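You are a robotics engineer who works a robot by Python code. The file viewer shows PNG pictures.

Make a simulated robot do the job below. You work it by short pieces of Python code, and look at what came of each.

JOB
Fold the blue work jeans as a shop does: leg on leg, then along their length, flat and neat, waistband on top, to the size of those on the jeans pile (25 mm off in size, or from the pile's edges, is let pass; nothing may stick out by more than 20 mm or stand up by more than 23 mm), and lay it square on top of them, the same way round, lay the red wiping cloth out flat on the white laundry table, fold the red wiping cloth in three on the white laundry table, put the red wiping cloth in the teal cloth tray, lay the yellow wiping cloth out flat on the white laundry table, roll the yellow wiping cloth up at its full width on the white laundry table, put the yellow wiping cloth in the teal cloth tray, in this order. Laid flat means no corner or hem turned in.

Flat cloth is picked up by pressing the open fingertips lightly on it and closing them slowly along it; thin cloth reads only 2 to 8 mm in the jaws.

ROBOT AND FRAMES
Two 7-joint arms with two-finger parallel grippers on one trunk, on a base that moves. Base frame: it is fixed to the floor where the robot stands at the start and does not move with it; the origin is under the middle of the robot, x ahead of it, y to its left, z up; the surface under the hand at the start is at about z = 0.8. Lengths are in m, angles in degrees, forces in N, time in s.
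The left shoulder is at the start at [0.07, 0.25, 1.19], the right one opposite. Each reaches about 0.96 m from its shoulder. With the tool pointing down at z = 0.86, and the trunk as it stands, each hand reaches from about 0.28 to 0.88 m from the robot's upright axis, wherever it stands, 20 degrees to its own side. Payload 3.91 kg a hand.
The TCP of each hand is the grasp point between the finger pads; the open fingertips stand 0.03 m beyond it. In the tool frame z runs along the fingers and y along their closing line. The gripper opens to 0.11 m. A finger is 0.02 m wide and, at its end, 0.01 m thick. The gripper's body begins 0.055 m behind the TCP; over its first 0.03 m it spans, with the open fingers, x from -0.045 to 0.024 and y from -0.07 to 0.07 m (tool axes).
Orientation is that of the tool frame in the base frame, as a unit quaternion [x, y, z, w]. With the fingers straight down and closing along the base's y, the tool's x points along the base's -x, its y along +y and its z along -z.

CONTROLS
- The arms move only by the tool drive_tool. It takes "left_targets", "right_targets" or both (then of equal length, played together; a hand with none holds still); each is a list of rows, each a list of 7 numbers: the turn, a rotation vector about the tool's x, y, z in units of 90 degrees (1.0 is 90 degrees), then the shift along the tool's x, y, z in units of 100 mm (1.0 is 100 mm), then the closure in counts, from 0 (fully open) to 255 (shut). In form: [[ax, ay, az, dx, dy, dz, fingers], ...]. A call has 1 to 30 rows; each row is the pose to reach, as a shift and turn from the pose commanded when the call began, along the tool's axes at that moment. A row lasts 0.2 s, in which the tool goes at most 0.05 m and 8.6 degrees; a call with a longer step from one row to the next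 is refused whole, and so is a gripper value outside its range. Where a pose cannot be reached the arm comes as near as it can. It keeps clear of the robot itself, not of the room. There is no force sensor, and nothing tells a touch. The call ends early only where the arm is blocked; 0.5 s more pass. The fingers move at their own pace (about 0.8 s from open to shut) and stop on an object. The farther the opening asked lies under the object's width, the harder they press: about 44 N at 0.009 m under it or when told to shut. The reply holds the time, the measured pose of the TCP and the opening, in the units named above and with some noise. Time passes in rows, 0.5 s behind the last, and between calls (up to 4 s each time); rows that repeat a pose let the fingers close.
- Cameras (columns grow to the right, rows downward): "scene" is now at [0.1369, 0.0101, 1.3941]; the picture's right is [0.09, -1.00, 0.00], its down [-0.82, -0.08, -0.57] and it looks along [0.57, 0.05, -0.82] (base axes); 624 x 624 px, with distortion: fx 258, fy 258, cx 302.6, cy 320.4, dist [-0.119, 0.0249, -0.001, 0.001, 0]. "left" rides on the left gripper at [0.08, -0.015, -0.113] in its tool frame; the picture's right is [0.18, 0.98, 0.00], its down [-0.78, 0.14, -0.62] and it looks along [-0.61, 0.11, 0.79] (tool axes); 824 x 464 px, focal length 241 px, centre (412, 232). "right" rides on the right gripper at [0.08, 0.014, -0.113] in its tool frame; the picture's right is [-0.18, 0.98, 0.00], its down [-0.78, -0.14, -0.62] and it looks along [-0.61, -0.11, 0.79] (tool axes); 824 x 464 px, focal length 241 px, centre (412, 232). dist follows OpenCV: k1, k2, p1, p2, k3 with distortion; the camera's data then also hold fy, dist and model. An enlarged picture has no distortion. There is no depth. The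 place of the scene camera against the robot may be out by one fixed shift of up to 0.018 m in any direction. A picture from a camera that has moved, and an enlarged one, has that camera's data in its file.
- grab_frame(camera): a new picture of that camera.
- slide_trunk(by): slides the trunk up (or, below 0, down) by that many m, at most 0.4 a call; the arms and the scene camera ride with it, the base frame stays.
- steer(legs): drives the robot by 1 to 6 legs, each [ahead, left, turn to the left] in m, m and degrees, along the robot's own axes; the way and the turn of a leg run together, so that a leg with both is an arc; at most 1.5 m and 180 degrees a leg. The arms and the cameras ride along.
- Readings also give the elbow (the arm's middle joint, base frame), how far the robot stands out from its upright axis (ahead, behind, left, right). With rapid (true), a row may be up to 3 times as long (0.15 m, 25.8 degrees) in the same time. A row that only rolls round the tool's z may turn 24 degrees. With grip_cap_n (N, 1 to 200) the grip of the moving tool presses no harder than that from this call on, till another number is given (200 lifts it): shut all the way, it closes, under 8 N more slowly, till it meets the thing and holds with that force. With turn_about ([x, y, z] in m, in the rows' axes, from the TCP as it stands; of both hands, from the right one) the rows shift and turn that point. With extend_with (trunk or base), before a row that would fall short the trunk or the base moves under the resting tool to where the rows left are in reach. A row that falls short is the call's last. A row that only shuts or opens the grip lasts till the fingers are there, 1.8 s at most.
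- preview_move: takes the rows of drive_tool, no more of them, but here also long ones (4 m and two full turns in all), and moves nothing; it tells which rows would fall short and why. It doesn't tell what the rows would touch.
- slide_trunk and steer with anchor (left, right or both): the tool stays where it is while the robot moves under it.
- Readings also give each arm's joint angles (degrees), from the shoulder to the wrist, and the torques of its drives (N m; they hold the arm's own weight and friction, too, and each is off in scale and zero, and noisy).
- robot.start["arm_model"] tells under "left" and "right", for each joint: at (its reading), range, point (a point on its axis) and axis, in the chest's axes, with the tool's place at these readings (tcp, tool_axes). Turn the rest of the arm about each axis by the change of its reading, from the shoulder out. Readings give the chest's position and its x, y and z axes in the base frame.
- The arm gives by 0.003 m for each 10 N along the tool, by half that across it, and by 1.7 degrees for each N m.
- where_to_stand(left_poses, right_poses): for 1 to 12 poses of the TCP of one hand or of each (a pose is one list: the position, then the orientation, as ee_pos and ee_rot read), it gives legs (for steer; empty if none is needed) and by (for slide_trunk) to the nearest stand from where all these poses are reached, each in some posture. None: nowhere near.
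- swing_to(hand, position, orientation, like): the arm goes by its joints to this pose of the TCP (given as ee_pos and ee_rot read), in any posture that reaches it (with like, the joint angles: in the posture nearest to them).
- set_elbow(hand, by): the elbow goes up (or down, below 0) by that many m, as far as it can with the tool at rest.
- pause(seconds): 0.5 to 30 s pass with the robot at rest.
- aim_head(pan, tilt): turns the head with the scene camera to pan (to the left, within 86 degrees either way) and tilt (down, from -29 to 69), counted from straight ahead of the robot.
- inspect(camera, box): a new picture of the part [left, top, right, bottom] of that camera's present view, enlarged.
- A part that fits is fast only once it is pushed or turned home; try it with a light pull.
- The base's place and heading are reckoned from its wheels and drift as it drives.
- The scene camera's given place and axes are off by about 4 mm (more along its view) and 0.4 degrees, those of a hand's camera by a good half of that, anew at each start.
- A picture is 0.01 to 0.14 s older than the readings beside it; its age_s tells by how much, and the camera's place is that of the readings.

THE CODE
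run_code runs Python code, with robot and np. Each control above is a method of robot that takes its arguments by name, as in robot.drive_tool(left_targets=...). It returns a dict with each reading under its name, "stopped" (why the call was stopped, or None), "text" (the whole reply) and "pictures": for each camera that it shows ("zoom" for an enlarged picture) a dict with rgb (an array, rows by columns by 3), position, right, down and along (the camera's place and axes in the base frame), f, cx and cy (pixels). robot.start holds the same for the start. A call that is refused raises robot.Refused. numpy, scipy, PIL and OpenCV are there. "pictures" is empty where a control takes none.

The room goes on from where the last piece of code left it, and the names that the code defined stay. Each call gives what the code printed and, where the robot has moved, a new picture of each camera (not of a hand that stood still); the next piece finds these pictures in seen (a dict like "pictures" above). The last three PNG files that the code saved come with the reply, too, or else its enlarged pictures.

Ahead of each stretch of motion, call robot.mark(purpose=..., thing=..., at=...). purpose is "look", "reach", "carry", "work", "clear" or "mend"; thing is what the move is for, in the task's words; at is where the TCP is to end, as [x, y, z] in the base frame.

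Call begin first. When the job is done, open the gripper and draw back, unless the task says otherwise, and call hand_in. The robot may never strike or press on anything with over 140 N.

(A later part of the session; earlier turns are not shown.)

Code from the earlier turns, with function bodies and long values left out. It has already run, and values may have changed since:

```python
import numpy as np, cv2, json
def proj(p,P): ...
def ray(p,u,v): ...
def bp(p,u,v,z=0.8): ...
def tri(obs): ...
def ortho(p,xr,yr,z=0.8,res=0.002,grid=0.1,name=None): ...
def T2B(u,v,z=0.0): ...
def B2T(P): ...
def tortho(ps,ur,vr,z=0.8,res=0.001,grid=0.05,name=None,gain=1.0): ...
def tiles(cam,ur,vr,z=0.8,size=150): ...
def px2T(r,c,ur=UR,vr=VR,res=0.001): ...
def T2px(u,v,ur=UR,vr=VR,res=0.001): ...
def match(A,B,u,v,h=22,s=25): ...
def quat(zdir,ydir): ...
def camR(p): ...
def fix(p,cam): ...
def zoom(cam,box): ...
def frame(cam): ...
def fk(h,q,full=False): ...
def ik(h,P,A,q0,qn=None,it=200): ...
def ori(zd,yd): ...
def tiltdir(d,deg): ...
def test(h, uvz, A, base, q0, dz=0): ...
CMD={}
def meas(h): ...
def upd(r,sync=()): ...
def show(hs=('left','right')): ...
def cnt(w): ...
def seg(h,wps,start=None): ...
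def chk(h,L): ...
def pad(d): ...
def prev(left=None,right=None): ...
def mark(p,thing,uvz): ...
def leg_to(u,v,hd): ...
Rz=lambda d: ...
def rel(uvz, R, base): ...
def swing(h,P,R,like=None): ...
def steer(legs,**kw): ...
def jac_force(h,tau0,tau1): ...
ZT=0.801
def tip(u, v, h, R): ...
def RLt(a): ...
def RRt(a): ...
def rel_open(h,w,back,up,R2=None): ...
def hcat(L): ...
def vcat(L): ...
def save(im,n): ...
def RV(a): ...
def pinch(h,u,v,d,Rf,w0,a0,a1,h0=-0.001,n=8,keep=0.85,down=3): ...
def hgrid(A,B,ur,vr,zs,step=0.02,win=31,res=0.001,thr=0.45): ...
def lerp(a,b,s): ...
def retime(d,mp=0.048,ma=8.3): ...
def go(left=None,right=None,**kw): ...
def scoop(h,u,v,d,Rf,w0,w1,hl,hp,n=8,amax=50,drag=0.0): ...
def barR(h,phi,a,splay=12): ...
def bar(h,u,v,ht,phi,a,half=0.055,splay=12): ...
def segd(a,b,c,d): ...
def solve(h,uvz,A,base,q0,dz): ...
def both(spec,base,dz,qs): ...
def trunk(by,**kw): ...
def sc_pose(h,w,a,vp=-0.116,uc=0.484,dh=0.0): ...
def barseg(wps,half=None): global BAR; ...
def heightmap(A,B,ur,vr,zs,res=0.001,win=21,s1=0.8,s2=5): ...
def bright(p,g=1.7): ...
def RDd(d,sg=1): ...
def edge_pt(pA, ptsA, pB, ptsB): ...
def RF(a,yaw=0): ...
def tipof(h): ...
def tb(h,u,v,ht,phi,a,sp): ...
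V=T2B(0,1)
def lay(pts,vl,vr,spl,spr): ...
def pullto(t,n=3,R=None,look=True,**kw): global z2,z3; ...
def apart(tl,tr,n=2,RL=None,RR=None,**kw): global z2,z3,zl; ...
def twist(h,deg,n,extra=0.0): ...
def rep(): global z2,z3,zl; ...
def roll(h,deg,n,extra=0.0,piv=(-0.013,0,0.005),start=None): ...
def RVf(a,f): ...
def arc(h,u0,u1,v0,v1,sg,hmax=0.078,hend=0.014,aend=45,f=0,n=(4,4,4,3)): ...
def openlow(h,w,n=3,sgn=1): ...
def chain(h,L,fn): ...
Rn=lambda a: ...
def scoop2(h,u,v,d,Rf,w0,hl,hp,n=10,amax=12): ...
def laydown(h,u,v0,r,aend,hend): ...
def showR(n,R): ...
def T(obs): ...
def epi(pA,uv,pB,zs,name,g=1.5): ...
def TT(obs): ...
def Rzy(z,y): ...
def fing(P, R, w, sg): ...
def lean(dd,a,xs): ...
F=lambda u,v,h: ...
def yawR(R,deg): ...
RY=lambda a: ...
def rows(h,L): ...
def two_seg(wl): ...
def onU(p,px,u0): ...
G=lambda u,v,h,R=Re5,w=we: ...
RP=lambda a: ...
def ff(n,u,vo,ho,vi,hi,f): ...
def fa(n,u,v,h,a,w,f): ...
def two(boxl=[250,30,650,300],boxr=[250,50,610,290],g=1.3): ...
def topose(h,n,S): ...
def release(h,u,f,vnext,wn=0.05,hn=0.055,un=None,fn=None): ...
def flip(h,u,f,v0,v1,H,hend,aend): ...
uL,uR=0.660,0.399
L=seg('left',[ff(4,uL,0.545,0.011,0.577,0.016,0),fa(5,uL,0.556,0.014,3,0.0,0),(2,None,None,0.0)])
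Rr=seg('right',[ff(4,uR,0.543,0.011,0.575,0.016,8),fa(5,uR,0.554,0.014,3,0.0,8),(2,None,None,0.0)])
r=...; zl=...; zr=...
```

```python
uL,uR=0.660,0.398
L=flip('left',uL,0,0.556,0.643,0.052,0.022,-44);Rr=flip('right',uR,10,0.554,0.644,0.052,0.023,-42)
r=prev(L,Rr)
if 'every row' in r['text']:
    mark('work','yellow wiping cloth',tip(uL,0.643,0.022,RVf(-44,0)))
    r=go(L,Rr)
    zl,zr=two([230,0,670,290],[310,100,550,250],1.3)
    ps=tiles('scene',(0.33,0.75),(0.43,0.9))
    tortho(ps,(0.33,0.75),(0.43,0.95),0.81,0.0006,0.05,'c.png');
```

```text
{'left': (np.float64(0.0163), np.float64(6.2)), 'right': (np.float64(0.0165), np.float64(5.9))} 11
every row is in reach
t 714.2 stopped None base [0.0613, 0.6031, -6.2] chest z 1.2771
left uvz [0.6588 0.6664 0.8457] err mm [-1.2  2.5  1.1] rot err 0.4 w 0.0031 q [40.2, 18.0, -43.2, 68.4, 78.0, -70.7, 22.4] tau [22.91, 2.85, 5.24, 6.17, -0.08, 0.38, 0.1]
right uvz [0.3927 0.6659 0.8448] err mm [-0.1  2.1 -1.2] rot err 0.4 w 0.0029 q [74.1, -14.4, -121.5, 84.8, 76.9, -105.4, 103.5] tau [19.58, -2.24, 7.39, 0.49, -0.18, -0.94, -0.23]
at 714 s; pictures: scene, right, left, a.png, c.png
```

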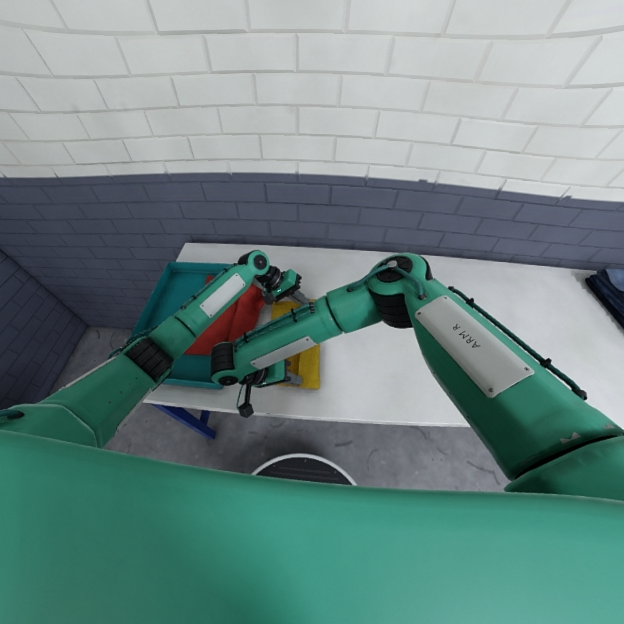

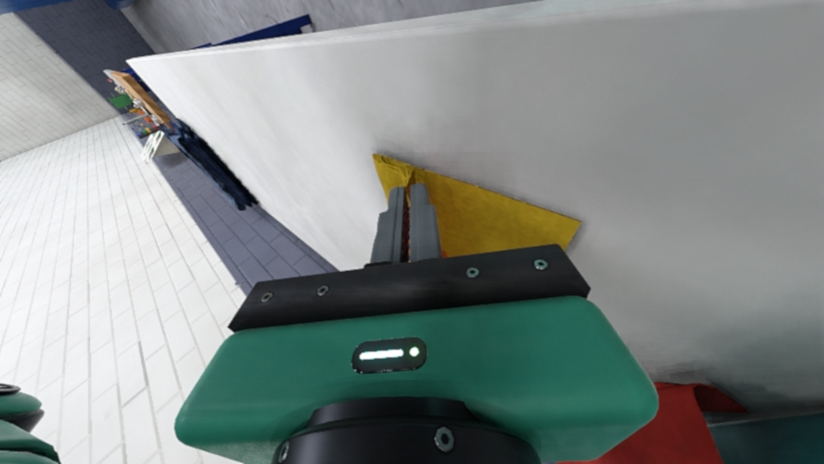

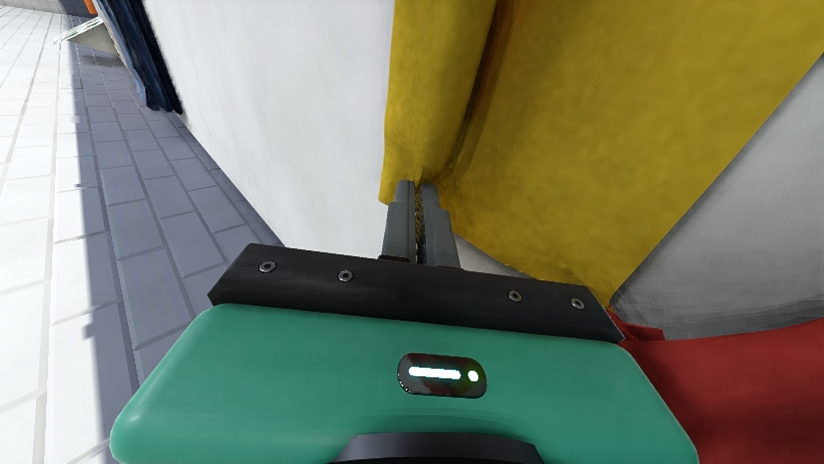

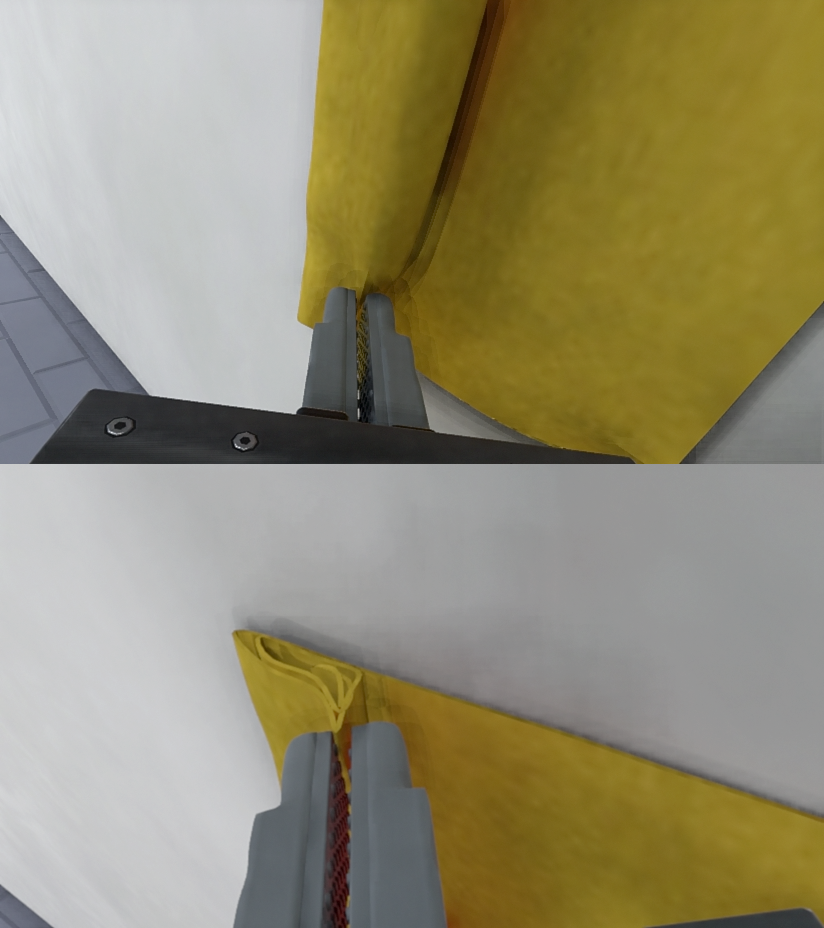

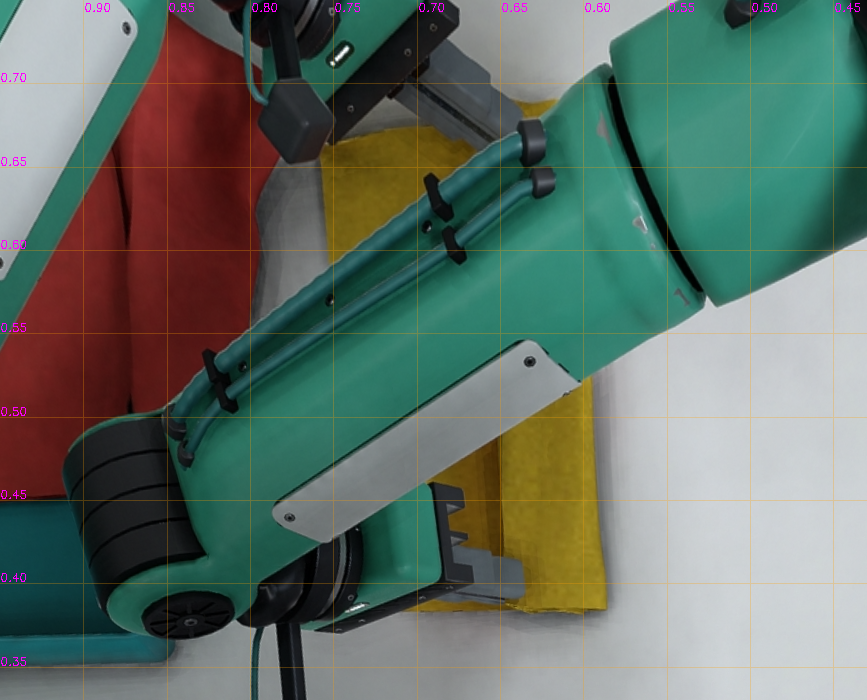

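```python
def release2(h,u,f,vnext,wn=0.045,hn=0.055,un=None,fn=None,dv=0.016,dh=0.012,wo=0.014):
    L=openlow(h,wo,2)
    def rest():
        t=tipof(h);R=CMD[h][1];a=-np.degrees(np.arcsin(np.clip(-(R[:,2]@V),-1,1)))
        return seg(h,[(2,tip(t[0],t[1]+dv,t[2]-ZT+dh,R),R,wo+0.004),fa(3,u,t[1]+dv*0.7,hn,a*0.5,0.035,f),fa(3,un or u,vnext,hn,0,wn,f if fn is None else fn)])
    return chain(h,L,rest)
L=release2('left',uL,0,0.612,hn=0.058,un=0.66);Rr=release2('right',uR,10,0.612,hn=0.058,un=0.399,fn=8)
r=prev(L,Rr)
if 'every row' in r['text']:
    mark('clear','yellow wiping cloth',tip(0.66,0.612,0.058,RVf(0,0)))
    r=go(L,Rr)
    mark('reach','yellow wiping cloth',tip(0.66,0.612,0.058,RVf(0,0)))
    r=steer([leg_to(0.0,0.715,0)],anchor='both')
    zl,zr=two([270,0,650,260],[310,100,550,250],1.3)
    ps=tiles('scene',(0.33,0.75),(0.5,0.95))
    tortho(ps,(0.33,0.75),(0.5,1.0),0.81,0.0006,0.05,'c.png');
```

```text
{'left': (np.float64(0.0209), np.float64(7.3)), 'right': (np.float64(0.021), np.float64(7.1))} 10
every row is in reach
t 716.7 stopped None base [0.0613, 0.6032, -6.2] chest z 1.2767
left uvz [0.6603 0.6151 0.8898] err mm [0.3 3.1 0.8] rot err 0.3 w 0.0447 q [57.6, 7.1, -64.6, 66.6, 52.3, -93.6, 50.9] tau [26.19, -2.37, 7.0, 5.73, -0.14, 0.2, 0.03]
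right uvz [0.3944 0.6141 0.8883] err mm [-0.5  2.1 -0.4] rot err 0.3 w 0.0451 q [78.3, 15.3, -112.2, 116.9, 59.3, -76.0, 109.4] tau [20.75, 0.12, 7.46, 1.12, -0.31, -0.32, -0.1]
t 719.9 stopped None base [0.0722, 0.7114, -5.4] chest z 1.2781
left uvz [0.6591 0.6126 0.8909] err mm [0. 0. 0.] rot err 0.0 w 0.0447 q [60.7, -8.0, -66.7, 50.3, 50.6, -90.1, 51.6] tau [25.8, -4.71, 5.81, 5.69, -0.17, 0.14, 0.04]
right uvz [0.3943 0.6104 0.888 ] err mm [0. 0. 0.] rot err 0.0 w 0.0451 q [80.5, 32.0, -117.2, 126.3, 54.4, -71.7, 104.5] tau [18.81, 1.36, 6.99, 2.11, -0.3, -0.24, -0.04]
at 720 s; pictures: scene, right, left, a.png, c.png
```

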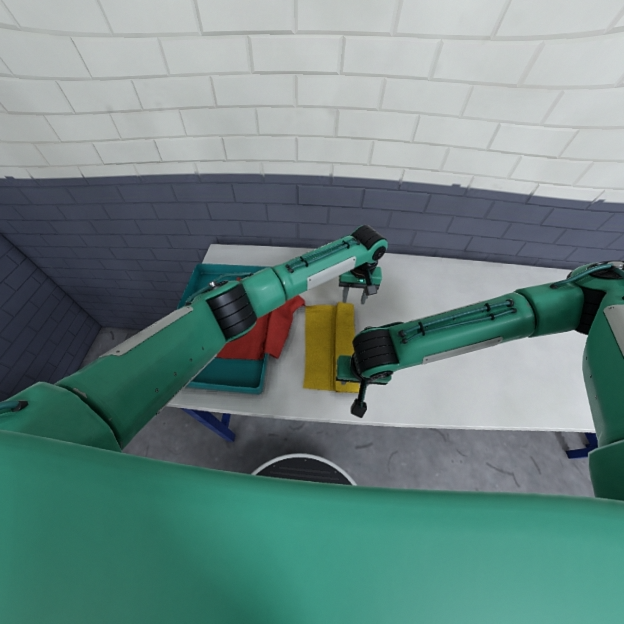

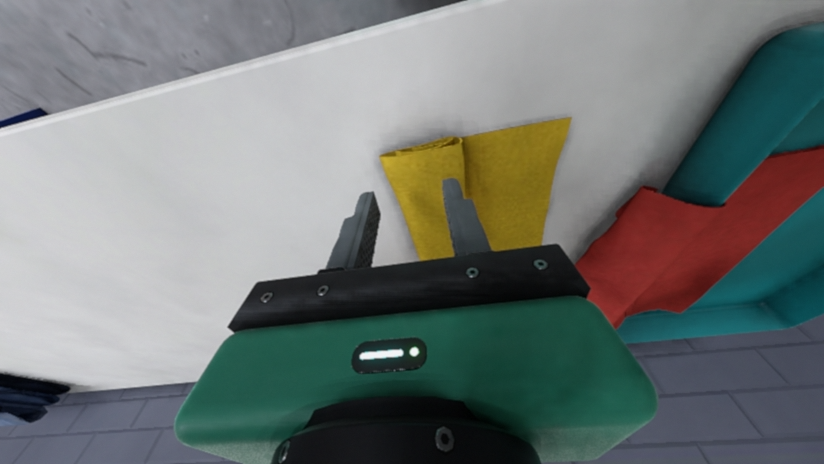

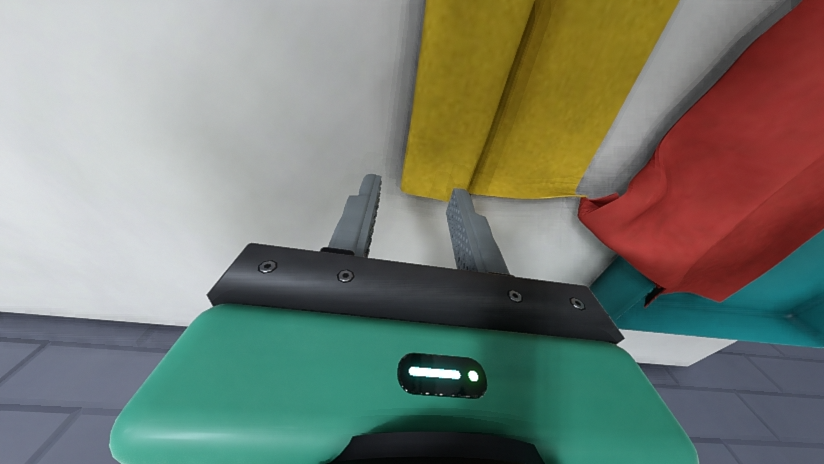

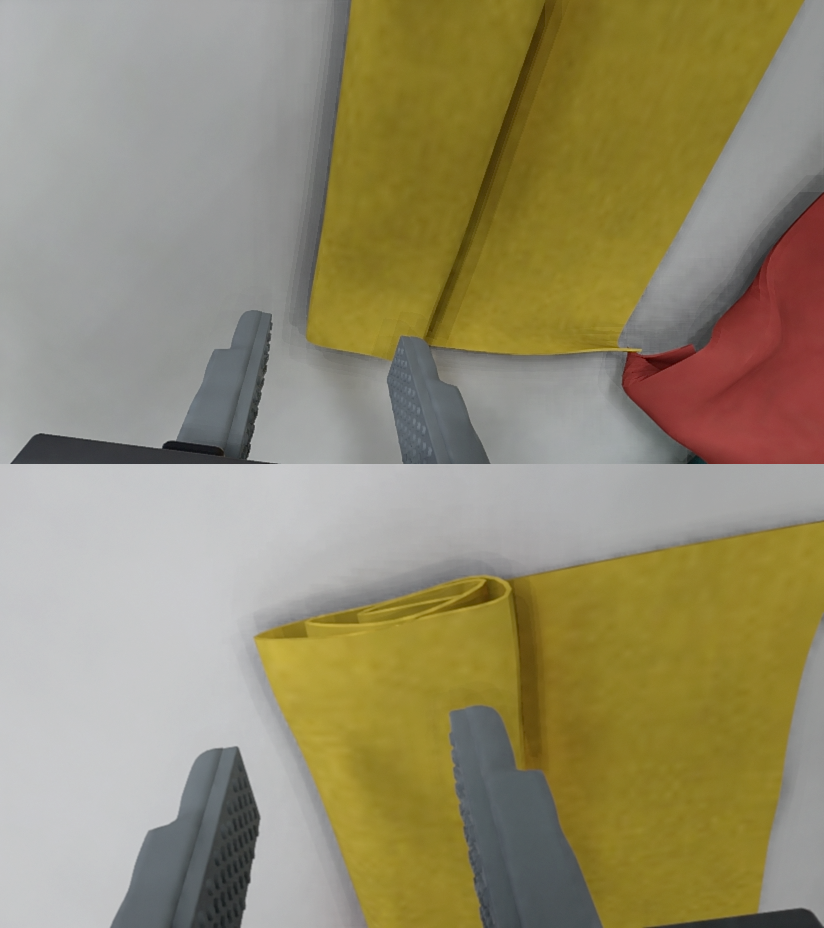

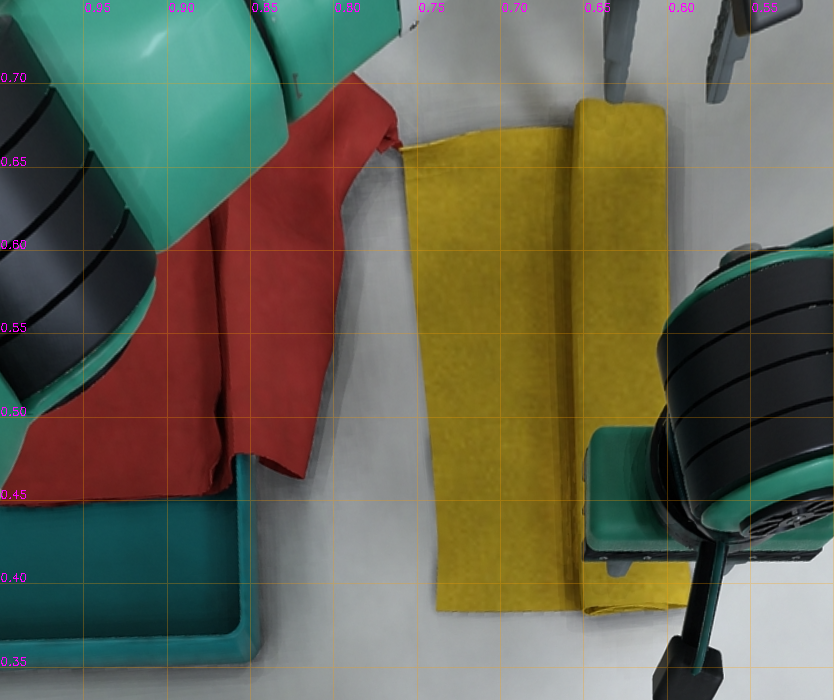

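```python
print('L rear',[np.round(B2T(bp(zl,x,y,ZT+0.012)),3) for x,y in[(307,340),(316,270)]],'front',[np.round(B2T(bp(zl,x,y,ZT+0.022)),3) for x,y in[(430,335),(452,270)]])
print('R rear',[np.round(B2T(bp(zr,x,y-464,ZT+0.008)),3) for x,y in[(255,637),(285,710)]])
uL,uR=0.660,0.401
L=seg('left',[ff(4,uL,0.599,0.010,0.631,0.018,0),fa(5,uL,0.610,0.014,4,0.0,0),(2,None,None,0.0)])
Rr=seg('right',[ff(4,uR,0.583,0.005,0.616,0.012,8),fa(5,uR,0.596,0.010,5,0.0,8),(2,None,None,0.0)])
r=prev(L,Rr)
if 'every row' in r['text']:
    mark('reach','yellow wiping cloth',tip(uL,0.610,0.014,RVf(4,0)))
    r=go(L,Rr)
    zl,zr=two([290,40,610,260],[310,100,550,250],1.3)
```

```text
L rear [array([0.684, 0.607, 0.813]), array([0.649, 0.606, 0.813])] front [array([0.665, 0.663, 0.823]), array([0.635, 0.662, 0.823])]
R rear [array([0.39 , 0.585, 0.809]), array([0.413, 0.587, 0.809])]
{'left': (np.float64(0.017), np.float64(3.5)), 'right': (np.float64(0.0189), np.float64(3.0))} 11
every row is in reach
t 723.0 stopped None base [0.0722, 0.7113, -5.4] chest z 1.2786
left uvz [0.6603 0.6092 0.8434] err mm [ 0.3  1.3 -1.5] rot err 0.2 w 0.0019 q [59.5, -12.6, -68.8, 40.2, 47.5, -86.4, 48.8] tau [25.73, -5.91, 4.33, 5.75, -0.28, -0.01, 0.03]
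right uvz [0.3972 0.5959 0.8413] err mm [0.3 2.5 0.7] rot err 0.3 w 0.0 q [75.2, 36.1, -119.2, 122.9, 46.9, -63.3, 102.0] tau [18.03, 2.53, 6.53, 2.58, -0.43, -0.08, -0.13]
at 723 s; pictures: scene, right, left, a.png
```

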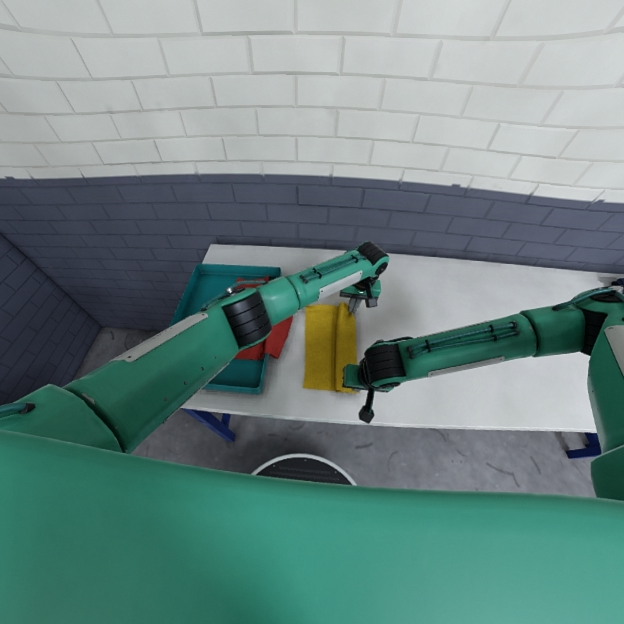

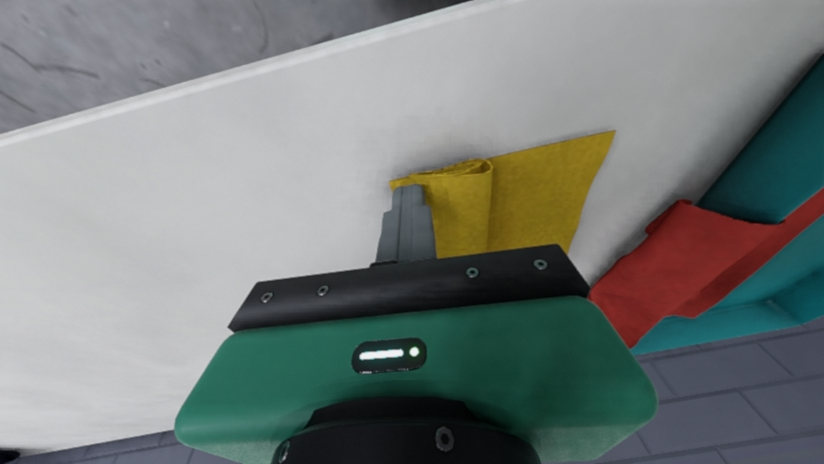

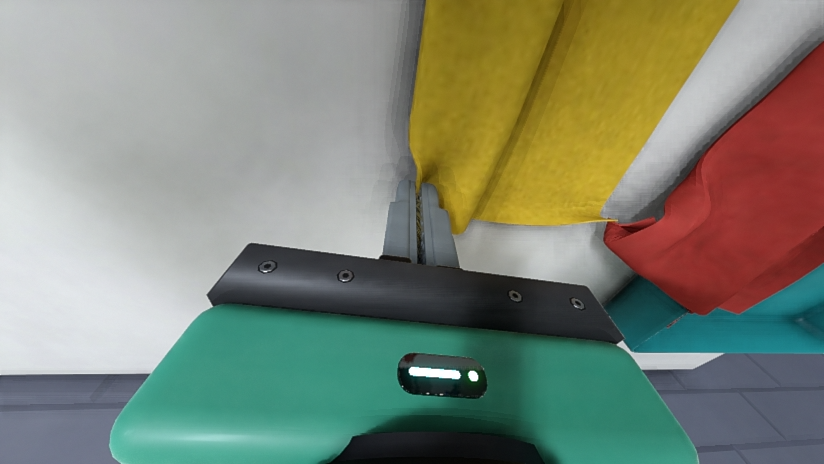

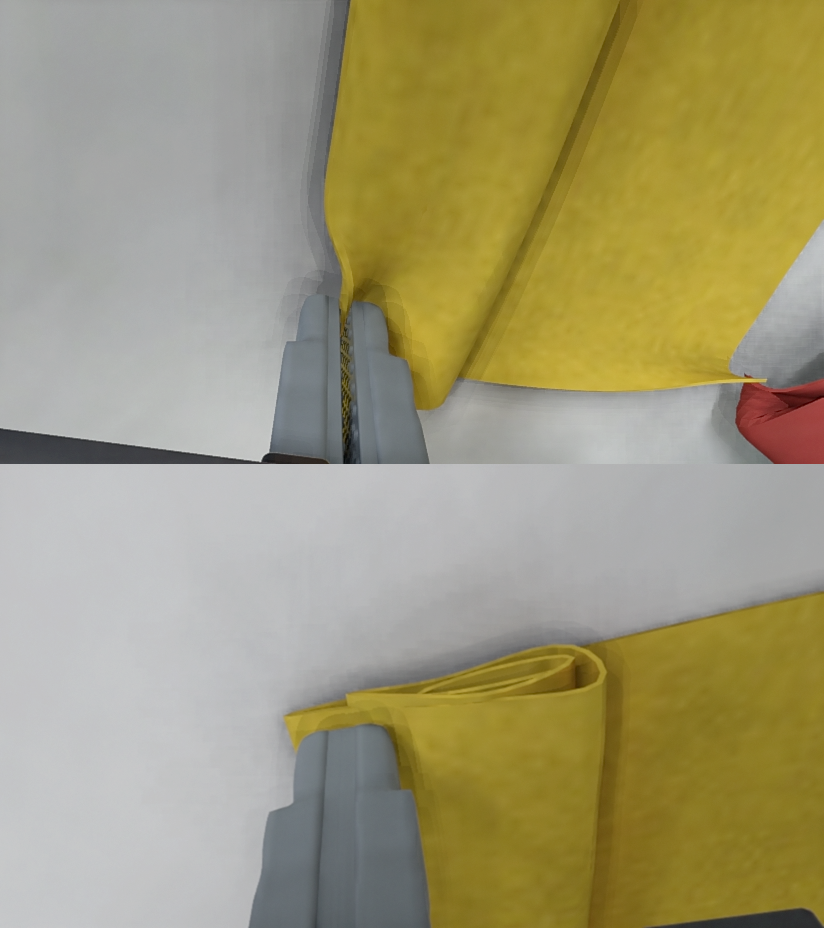

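```python
uR=0.403
SR=scoop('right',uR,0.579,(0,1),lambda a:RVf(a,8),0.037,0.0,0.0015,0.008,n=8,amax=18,drag=0.014)
Rr=seg('right',[(2,tip(uR,0.597,0.020,RVf(7,8)),RVf(7,8),0.018),(2,tip(uR,0.597,0.016,RVf(10,8)),RVf(10,8),0.037),(2,tuple(B2T(SR[0][0])),SR[0][1],SR[0][2])])+SR[1:]+[SR[-1]]
r=prev(None,Rr)
if 'every row' in r['text']:
    mark('mend','yellow wiping cloth',tuple(B2T(SR[-1][0])))
    r=go(None,Rr)
    zl,zr=two([290,40,610,260],[310,100,550,250],1.3)
```

```text
{'right': (np.float64(0.0072), np.float64(2.8))} 15
every row is in reach
t 732.2 stopped None base [0.0722, 0.7113, -5.4] chest z 1.2818
right uvz [0.3984 0.5941 0.8325] err mm [-0.5  1.9  1.7] rot err 0.4 w 0.0023 q [71.6, 43.4, -117.8, 122.3, 43.0, -48.4, 98.2] tau [15.71, 2.99, 5.08, 2.33, -0.14, -0.02, -0.16]
at 732 s; pictures: scene, right, a.png
```

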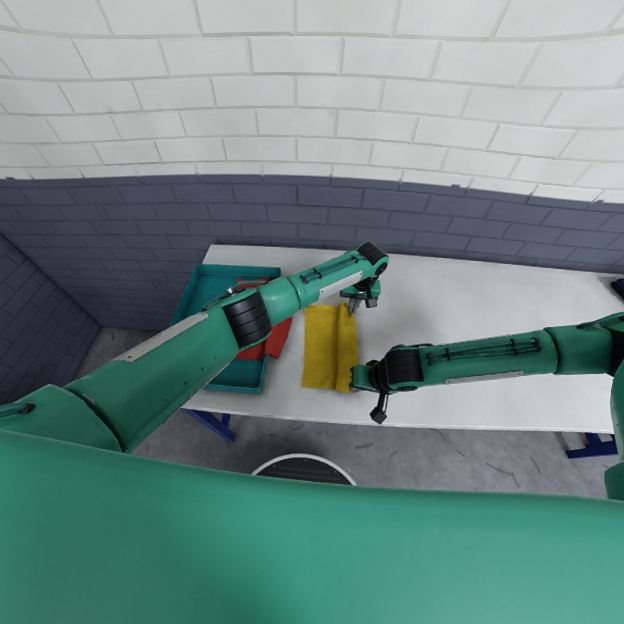

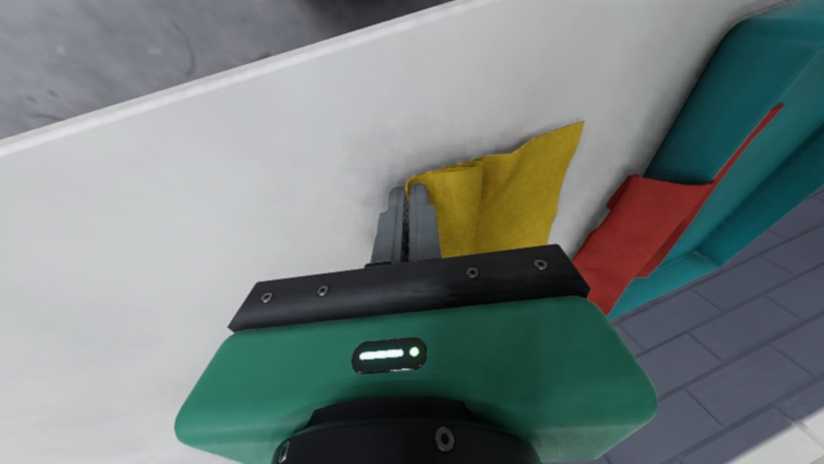

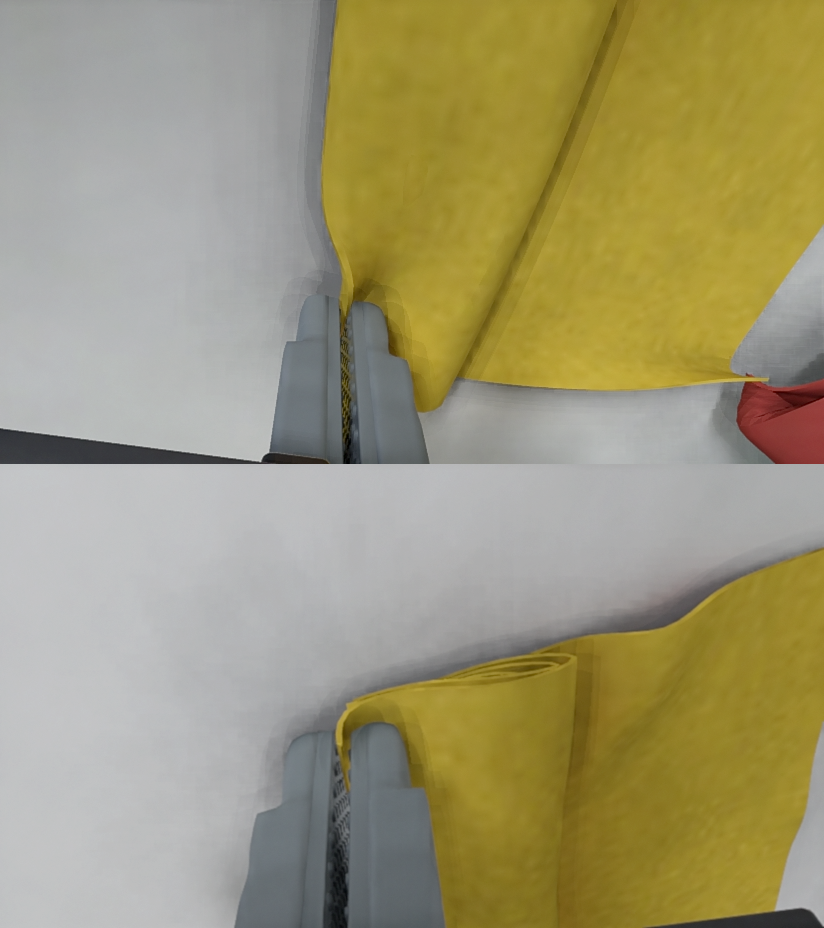

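```python
uL,uR=0.660,0.400
L=flip('left',uL,0,0.610,0.704,0.054,0.026,-30);Rr=flip('right',uR,9,0.601,0.700,0.058,0.026,-30)
r=prev(L,Rr)
if 'every row' in r['text']:
    mark('work','yellow wiping cloth',tip(uL,0.704,0.026,RVf(-30,0)))
    r=go(L,Rr)
    zl,zr=two([230,0,670,290],[310,100,550,250],1.3)
    ps=tiles('scene',(0.33,0.75),(0.5,0.95))
    tortho(ps,(0.33,0.75),(0.5,1.0),0.81,0.0006,0.05,'c.png');
```

```text
{'left': (np.float64(0.0165), np.float64(4.3)), 'right': (np.float64(0.0197), np.float64(9.0))} 11
every row is in reach
t 735.8 stopped None base [0.0722, 0.7113, -5.4] chest z 1.2804
left uvz [0.6613 0.7202 0.8523] err mm [ 1.3  1.2 -0.7] rot err 0.1 w 0.0019 q [46.3, 11.8, -51.6, 67.2, 64.9, -74.3, 35.4] tau [24.49, -0.03, 6.3, 7.08, 0.07, 0.57, 0.12]
right uvz [0.3956 0.7178 0.8531] err mm [0.3 3.  0.4] rot err 0.2 w 0.0022 q [75.9, -0.4, -118.3, 100.5, 70.1, -97.2, 107.2] tau [20.34, -0.55, 7.84, 1.14, -0.14, -0.73, -0.19]
at 736 s; pictures: scene, right, left, a.png, c.png
```

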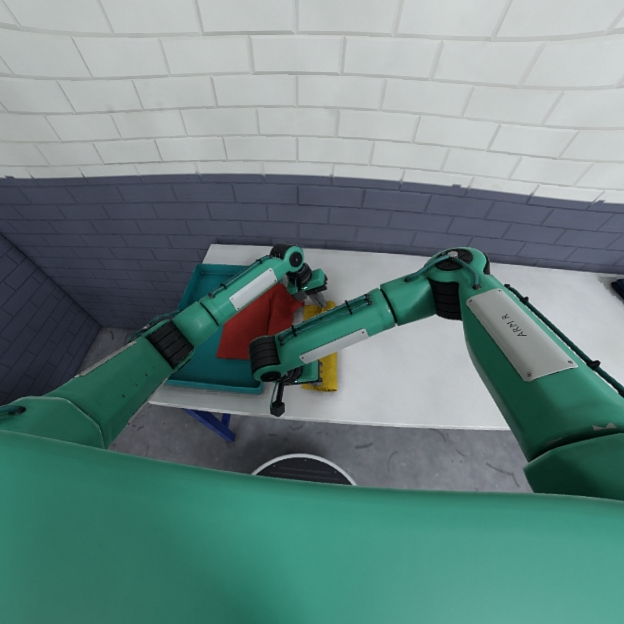

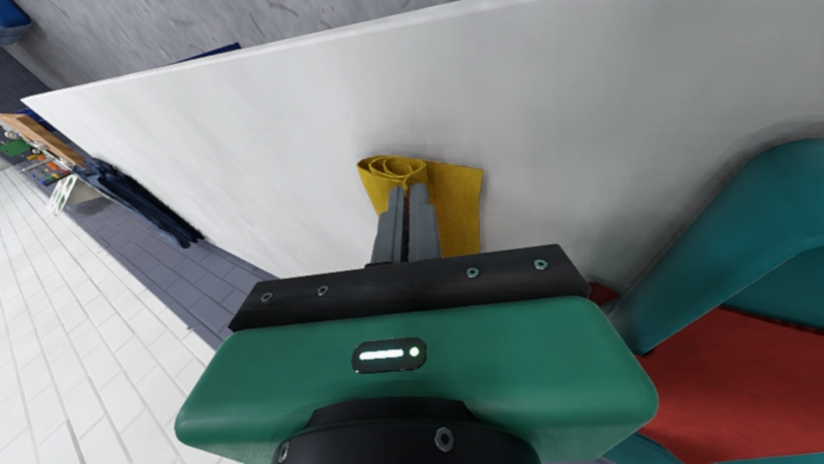

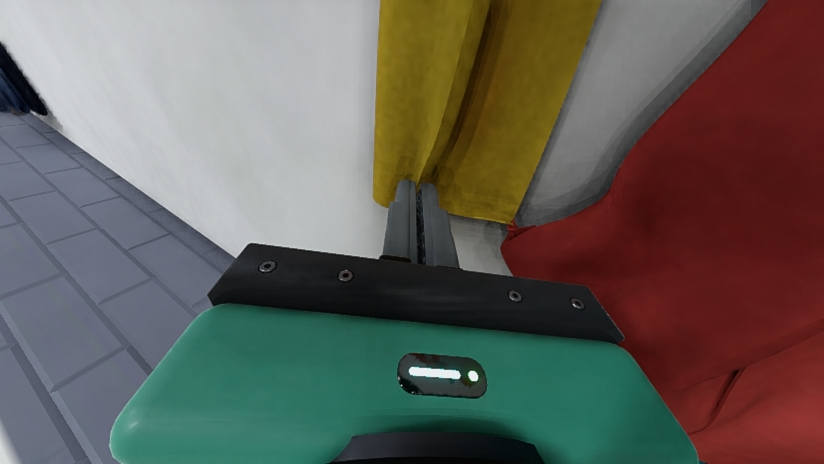

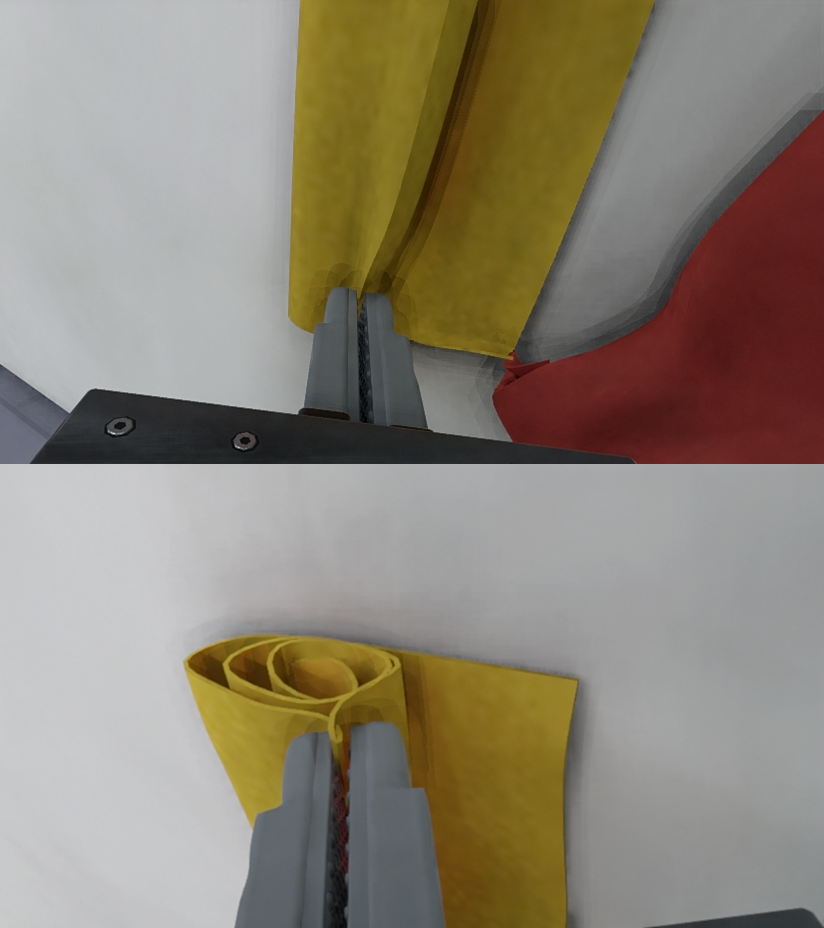

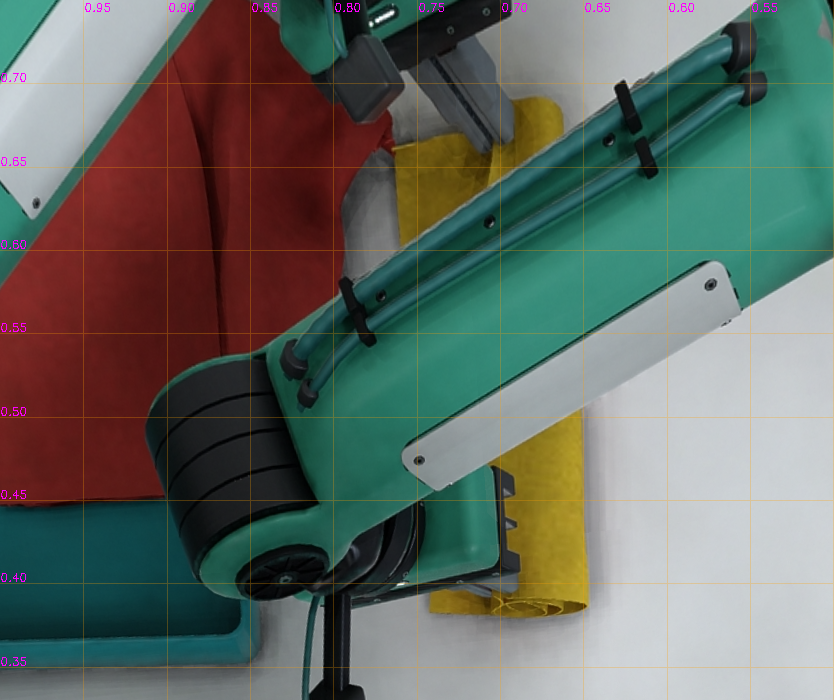

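```python
L=release2('left',uL,0,0.675,hn=0.06,un=0.66,dv=0.012,dh=0.014);Rr=release2('right',uR,9,0.665,hn=0.06,un=0.401,fn=8,dv=0.012,dh=0.014)
r=prev(L,Rr)
if 'every row' in r['text']:
    mark('clear','yellow wiping cloth',tip(0.66,0.675,0.06,RVf(0,0)))
    r=go(L,Rr)
    zl,zr=two([270,0,650,260],[310,100,550,250],1.3)
    ps=tiles('scene',(0.33,0.75),(0.5,0.95))
    tortho(ps,(0.33,0.75),(0.5,1.0),0.81,0.0006,0.05,'c.png');
```

```text
{'left': (np.float64(0.0172), np.float64(5.0)), 'right': (np.float64(0.0199), np.float64(5.1))} 10
every row is in reach
t 738.3 stopped None base [0.0722, 0.7113, -5.4] chest z 1.2802
left uvz [0.6616 0.6752 0.8899] err mm [ 1.6  0.2 -1.1] rot err 0.2 w 0.0452 q [58.9, 0.9, -65.8, 60.5, 51.7, -92.1, 51.2] tau [26.06, -4.25, 6.14, 6.09, -0.25, 0.04, 0.12]
right uvz [0.3983 0.6668 0.892 ] err mm [1.5 1.8 1.3] rot err 0.2 w 0.0447 q [78.1, 24.2, -112.4, 122.1, 57.1, -75.8, 106.4] tau [19.51, 1.37, 8.13, 1.96, -0.26, -0.32, -0.12]
at 738 s; pictures: scene, right, left, a.png, c.png
```

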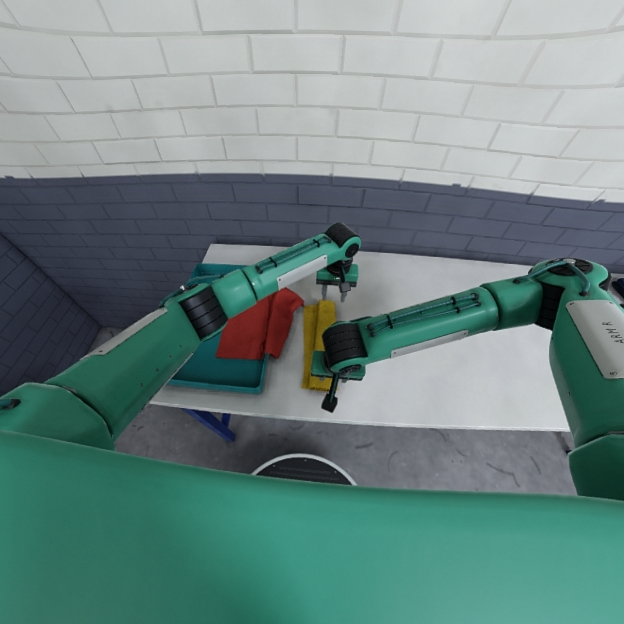

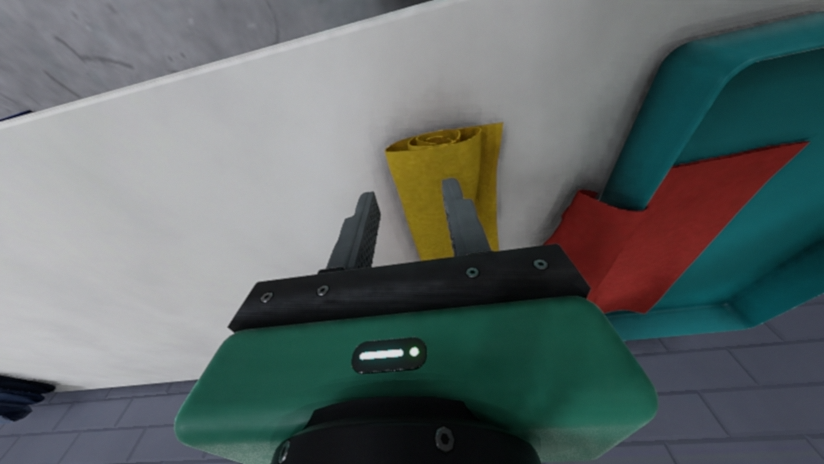

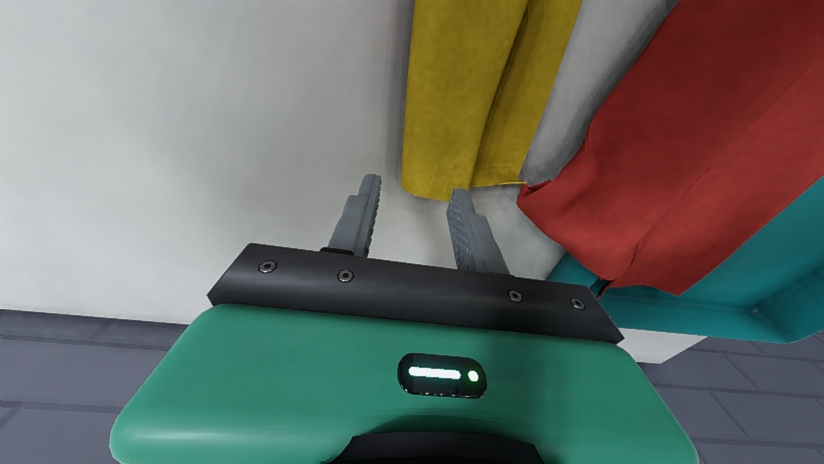

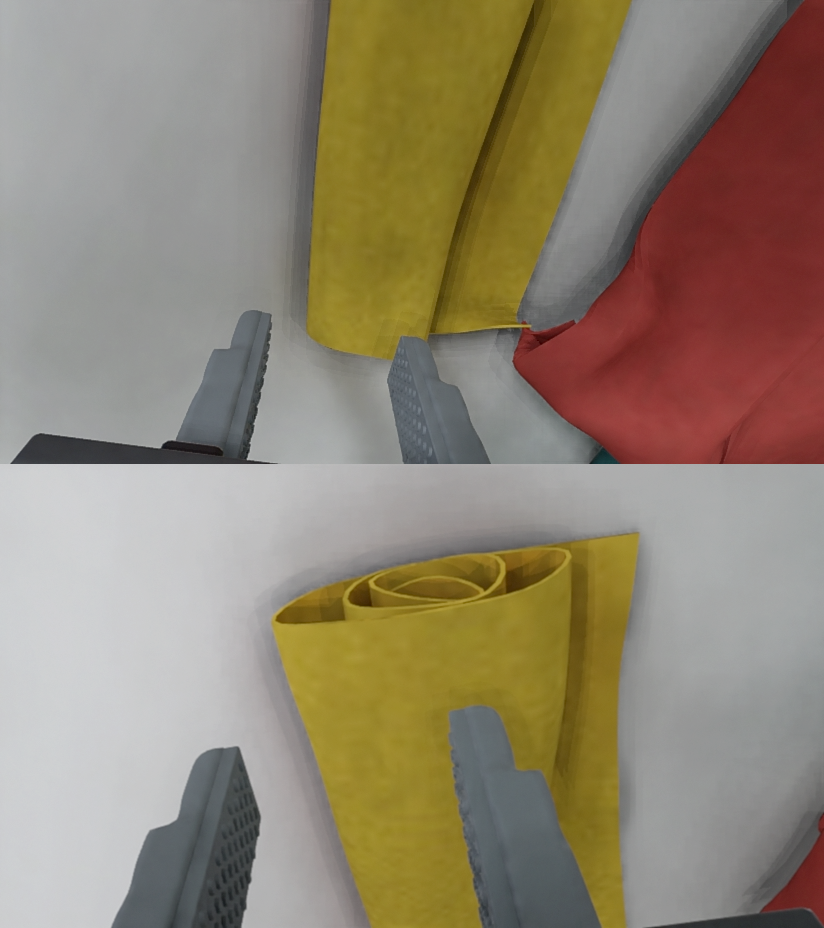

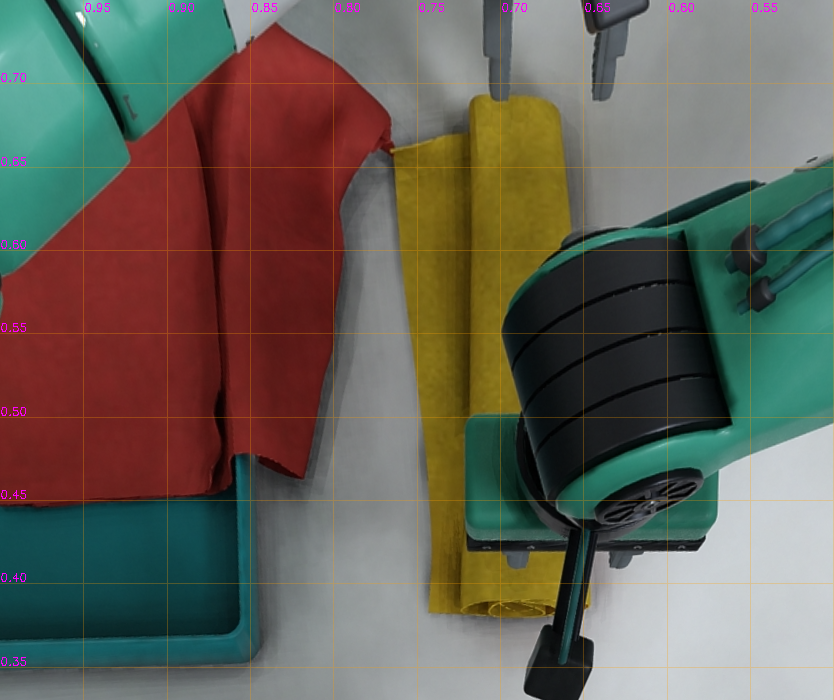

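```python
print('L rear',[np.round(B2T(bp(zl,x,y,ZT+0.014)),3) for x,y in[(307,330),(311,260)]],'front',[np.round(B2T(bp(zl,x,y,ZT+0.022)),3) for x,y in[(430,335),(445,270)]])
print('R rear',[np.round(B2T(bp(zr,x,y-464,ZT+0.01)),3) for x,y in[(273,622),(300,710)]])
uL,uR=0.656,0.403
L=seg('left',[ff(4,uL,0.658,0.010,0.692,0.016,0),fa(5,uL,0.671,0.013,3,0.0,0),(2,None,None,0.0)])
Rr=seg('right',[ff(4,uR,0.641,0.008,0.687,0.014,8),fa(5,uR,0.666,0.011,3,0.0,8),(2,None,None,0.0)])
r=prev(L,Rr)
if 'every row' in r['text']:
    mark('reach','yellow wiping cloth',tip(uL,0.671,0.013,RVf(3,0)))
    r=go(L,Rr,grip_cap_n=12)
    zl,zr=two([290,40,610,260],[310,100,550,250],1.3)
```

```text
L rear [array([0.679, 0.67 , 0.815]), array([0.645, 0.666, 0.815])] front [array([0.667, 0.727, 0.823]), array([0.636, 0.723, 0.823])]
R rear [array([0.392, 0.648, 0.811]), array([0.419, 0.648, 0.811])]
{'left': (np.float64(0.0172), np.float64(2.5)), 'right': (np.float64(0.0178), np.float64(1.9))} 11
every row is in reach
t 741.4 stopped None base [0.0722, 0.7113, -5.4] chest z 1.2797
left uvz [0.657  0.6682 0.8443] err mm [ 1.  -1.2  0.3] rot err 0.3 w 0.014 q [56.9, -2.3, -68.1, 53.8, 48.4, -88.9, 50.1] tau [24.78, -2.95, 5.19, 5.34, -0.22, -0.03, 0.06]
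right uvz [0.3976 0.6652 0.8421] err mm [-1.2  0.8  0.4] rot err 0.2 w 0.0137 q [73.4, 25.0, -115.3, 118.0, 50.5, -69.4, 105.9] tau [19.24, 0.27, 6.93, 2.49, -0.43, -0.1, -0.19]
at 742 s; pictures: scene, right, left, a.png
```

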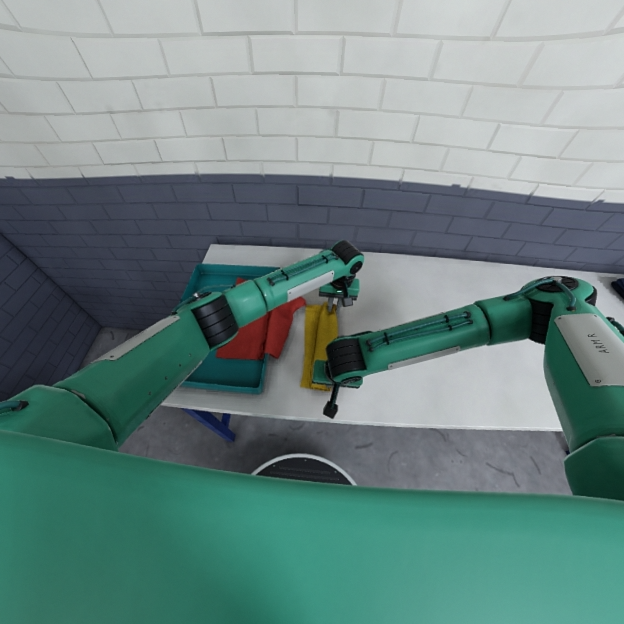

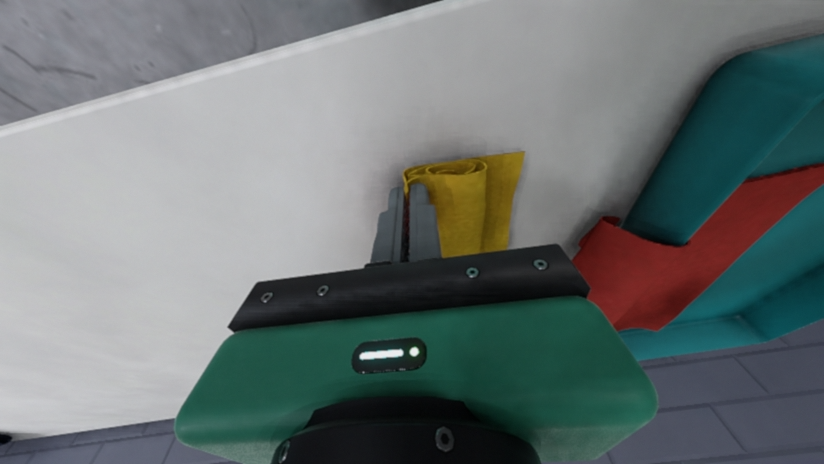

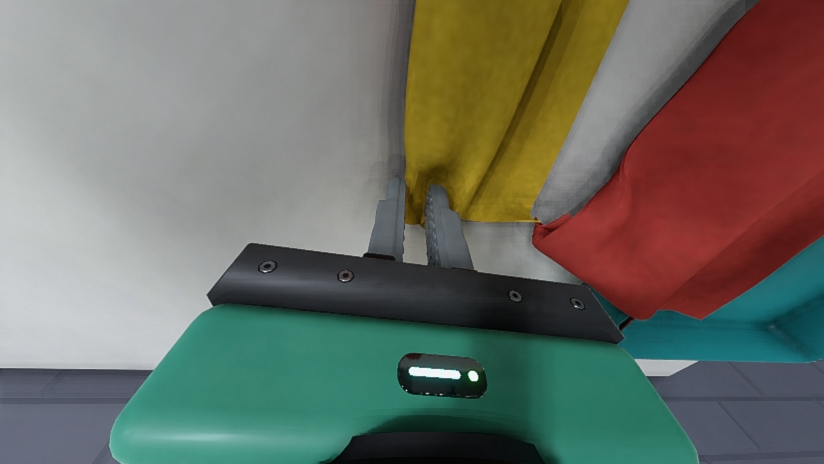

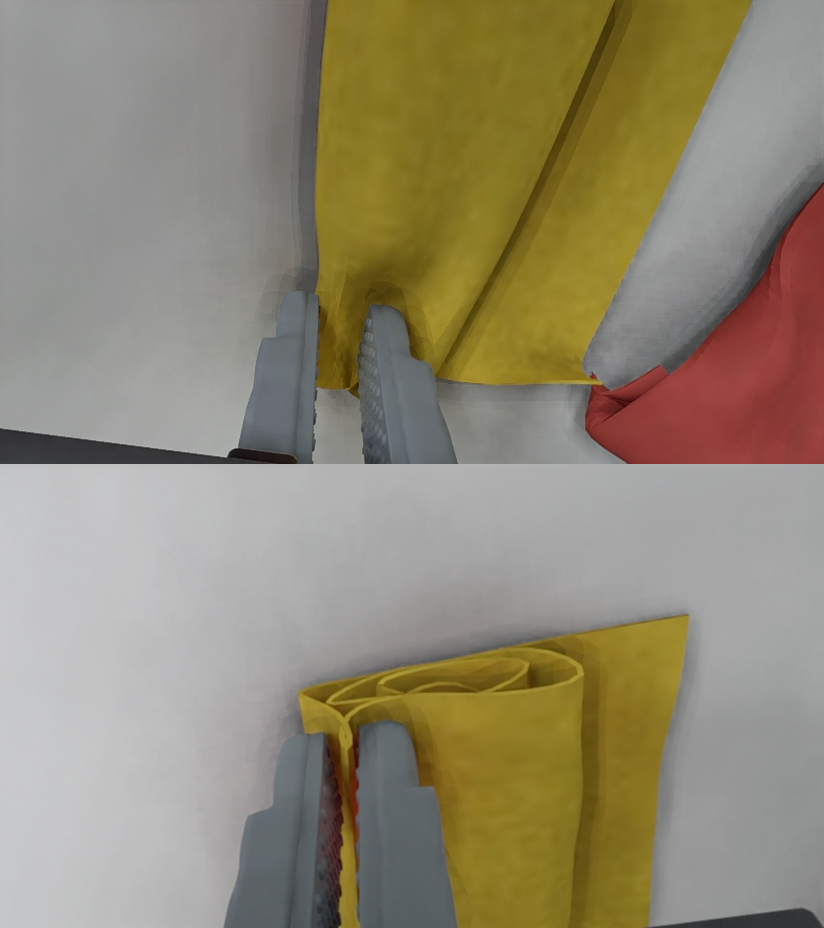

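```python
r=robot.grab_frame(camera='left');print(r.get('left_gripper_width'),r.get('right_gripper_width'),r.get('time'))
zl,zr=two([290,40,610,260],[310,100,550,250],1.3)
```

```text
None None None
at 742 s; pictures: a.png
```

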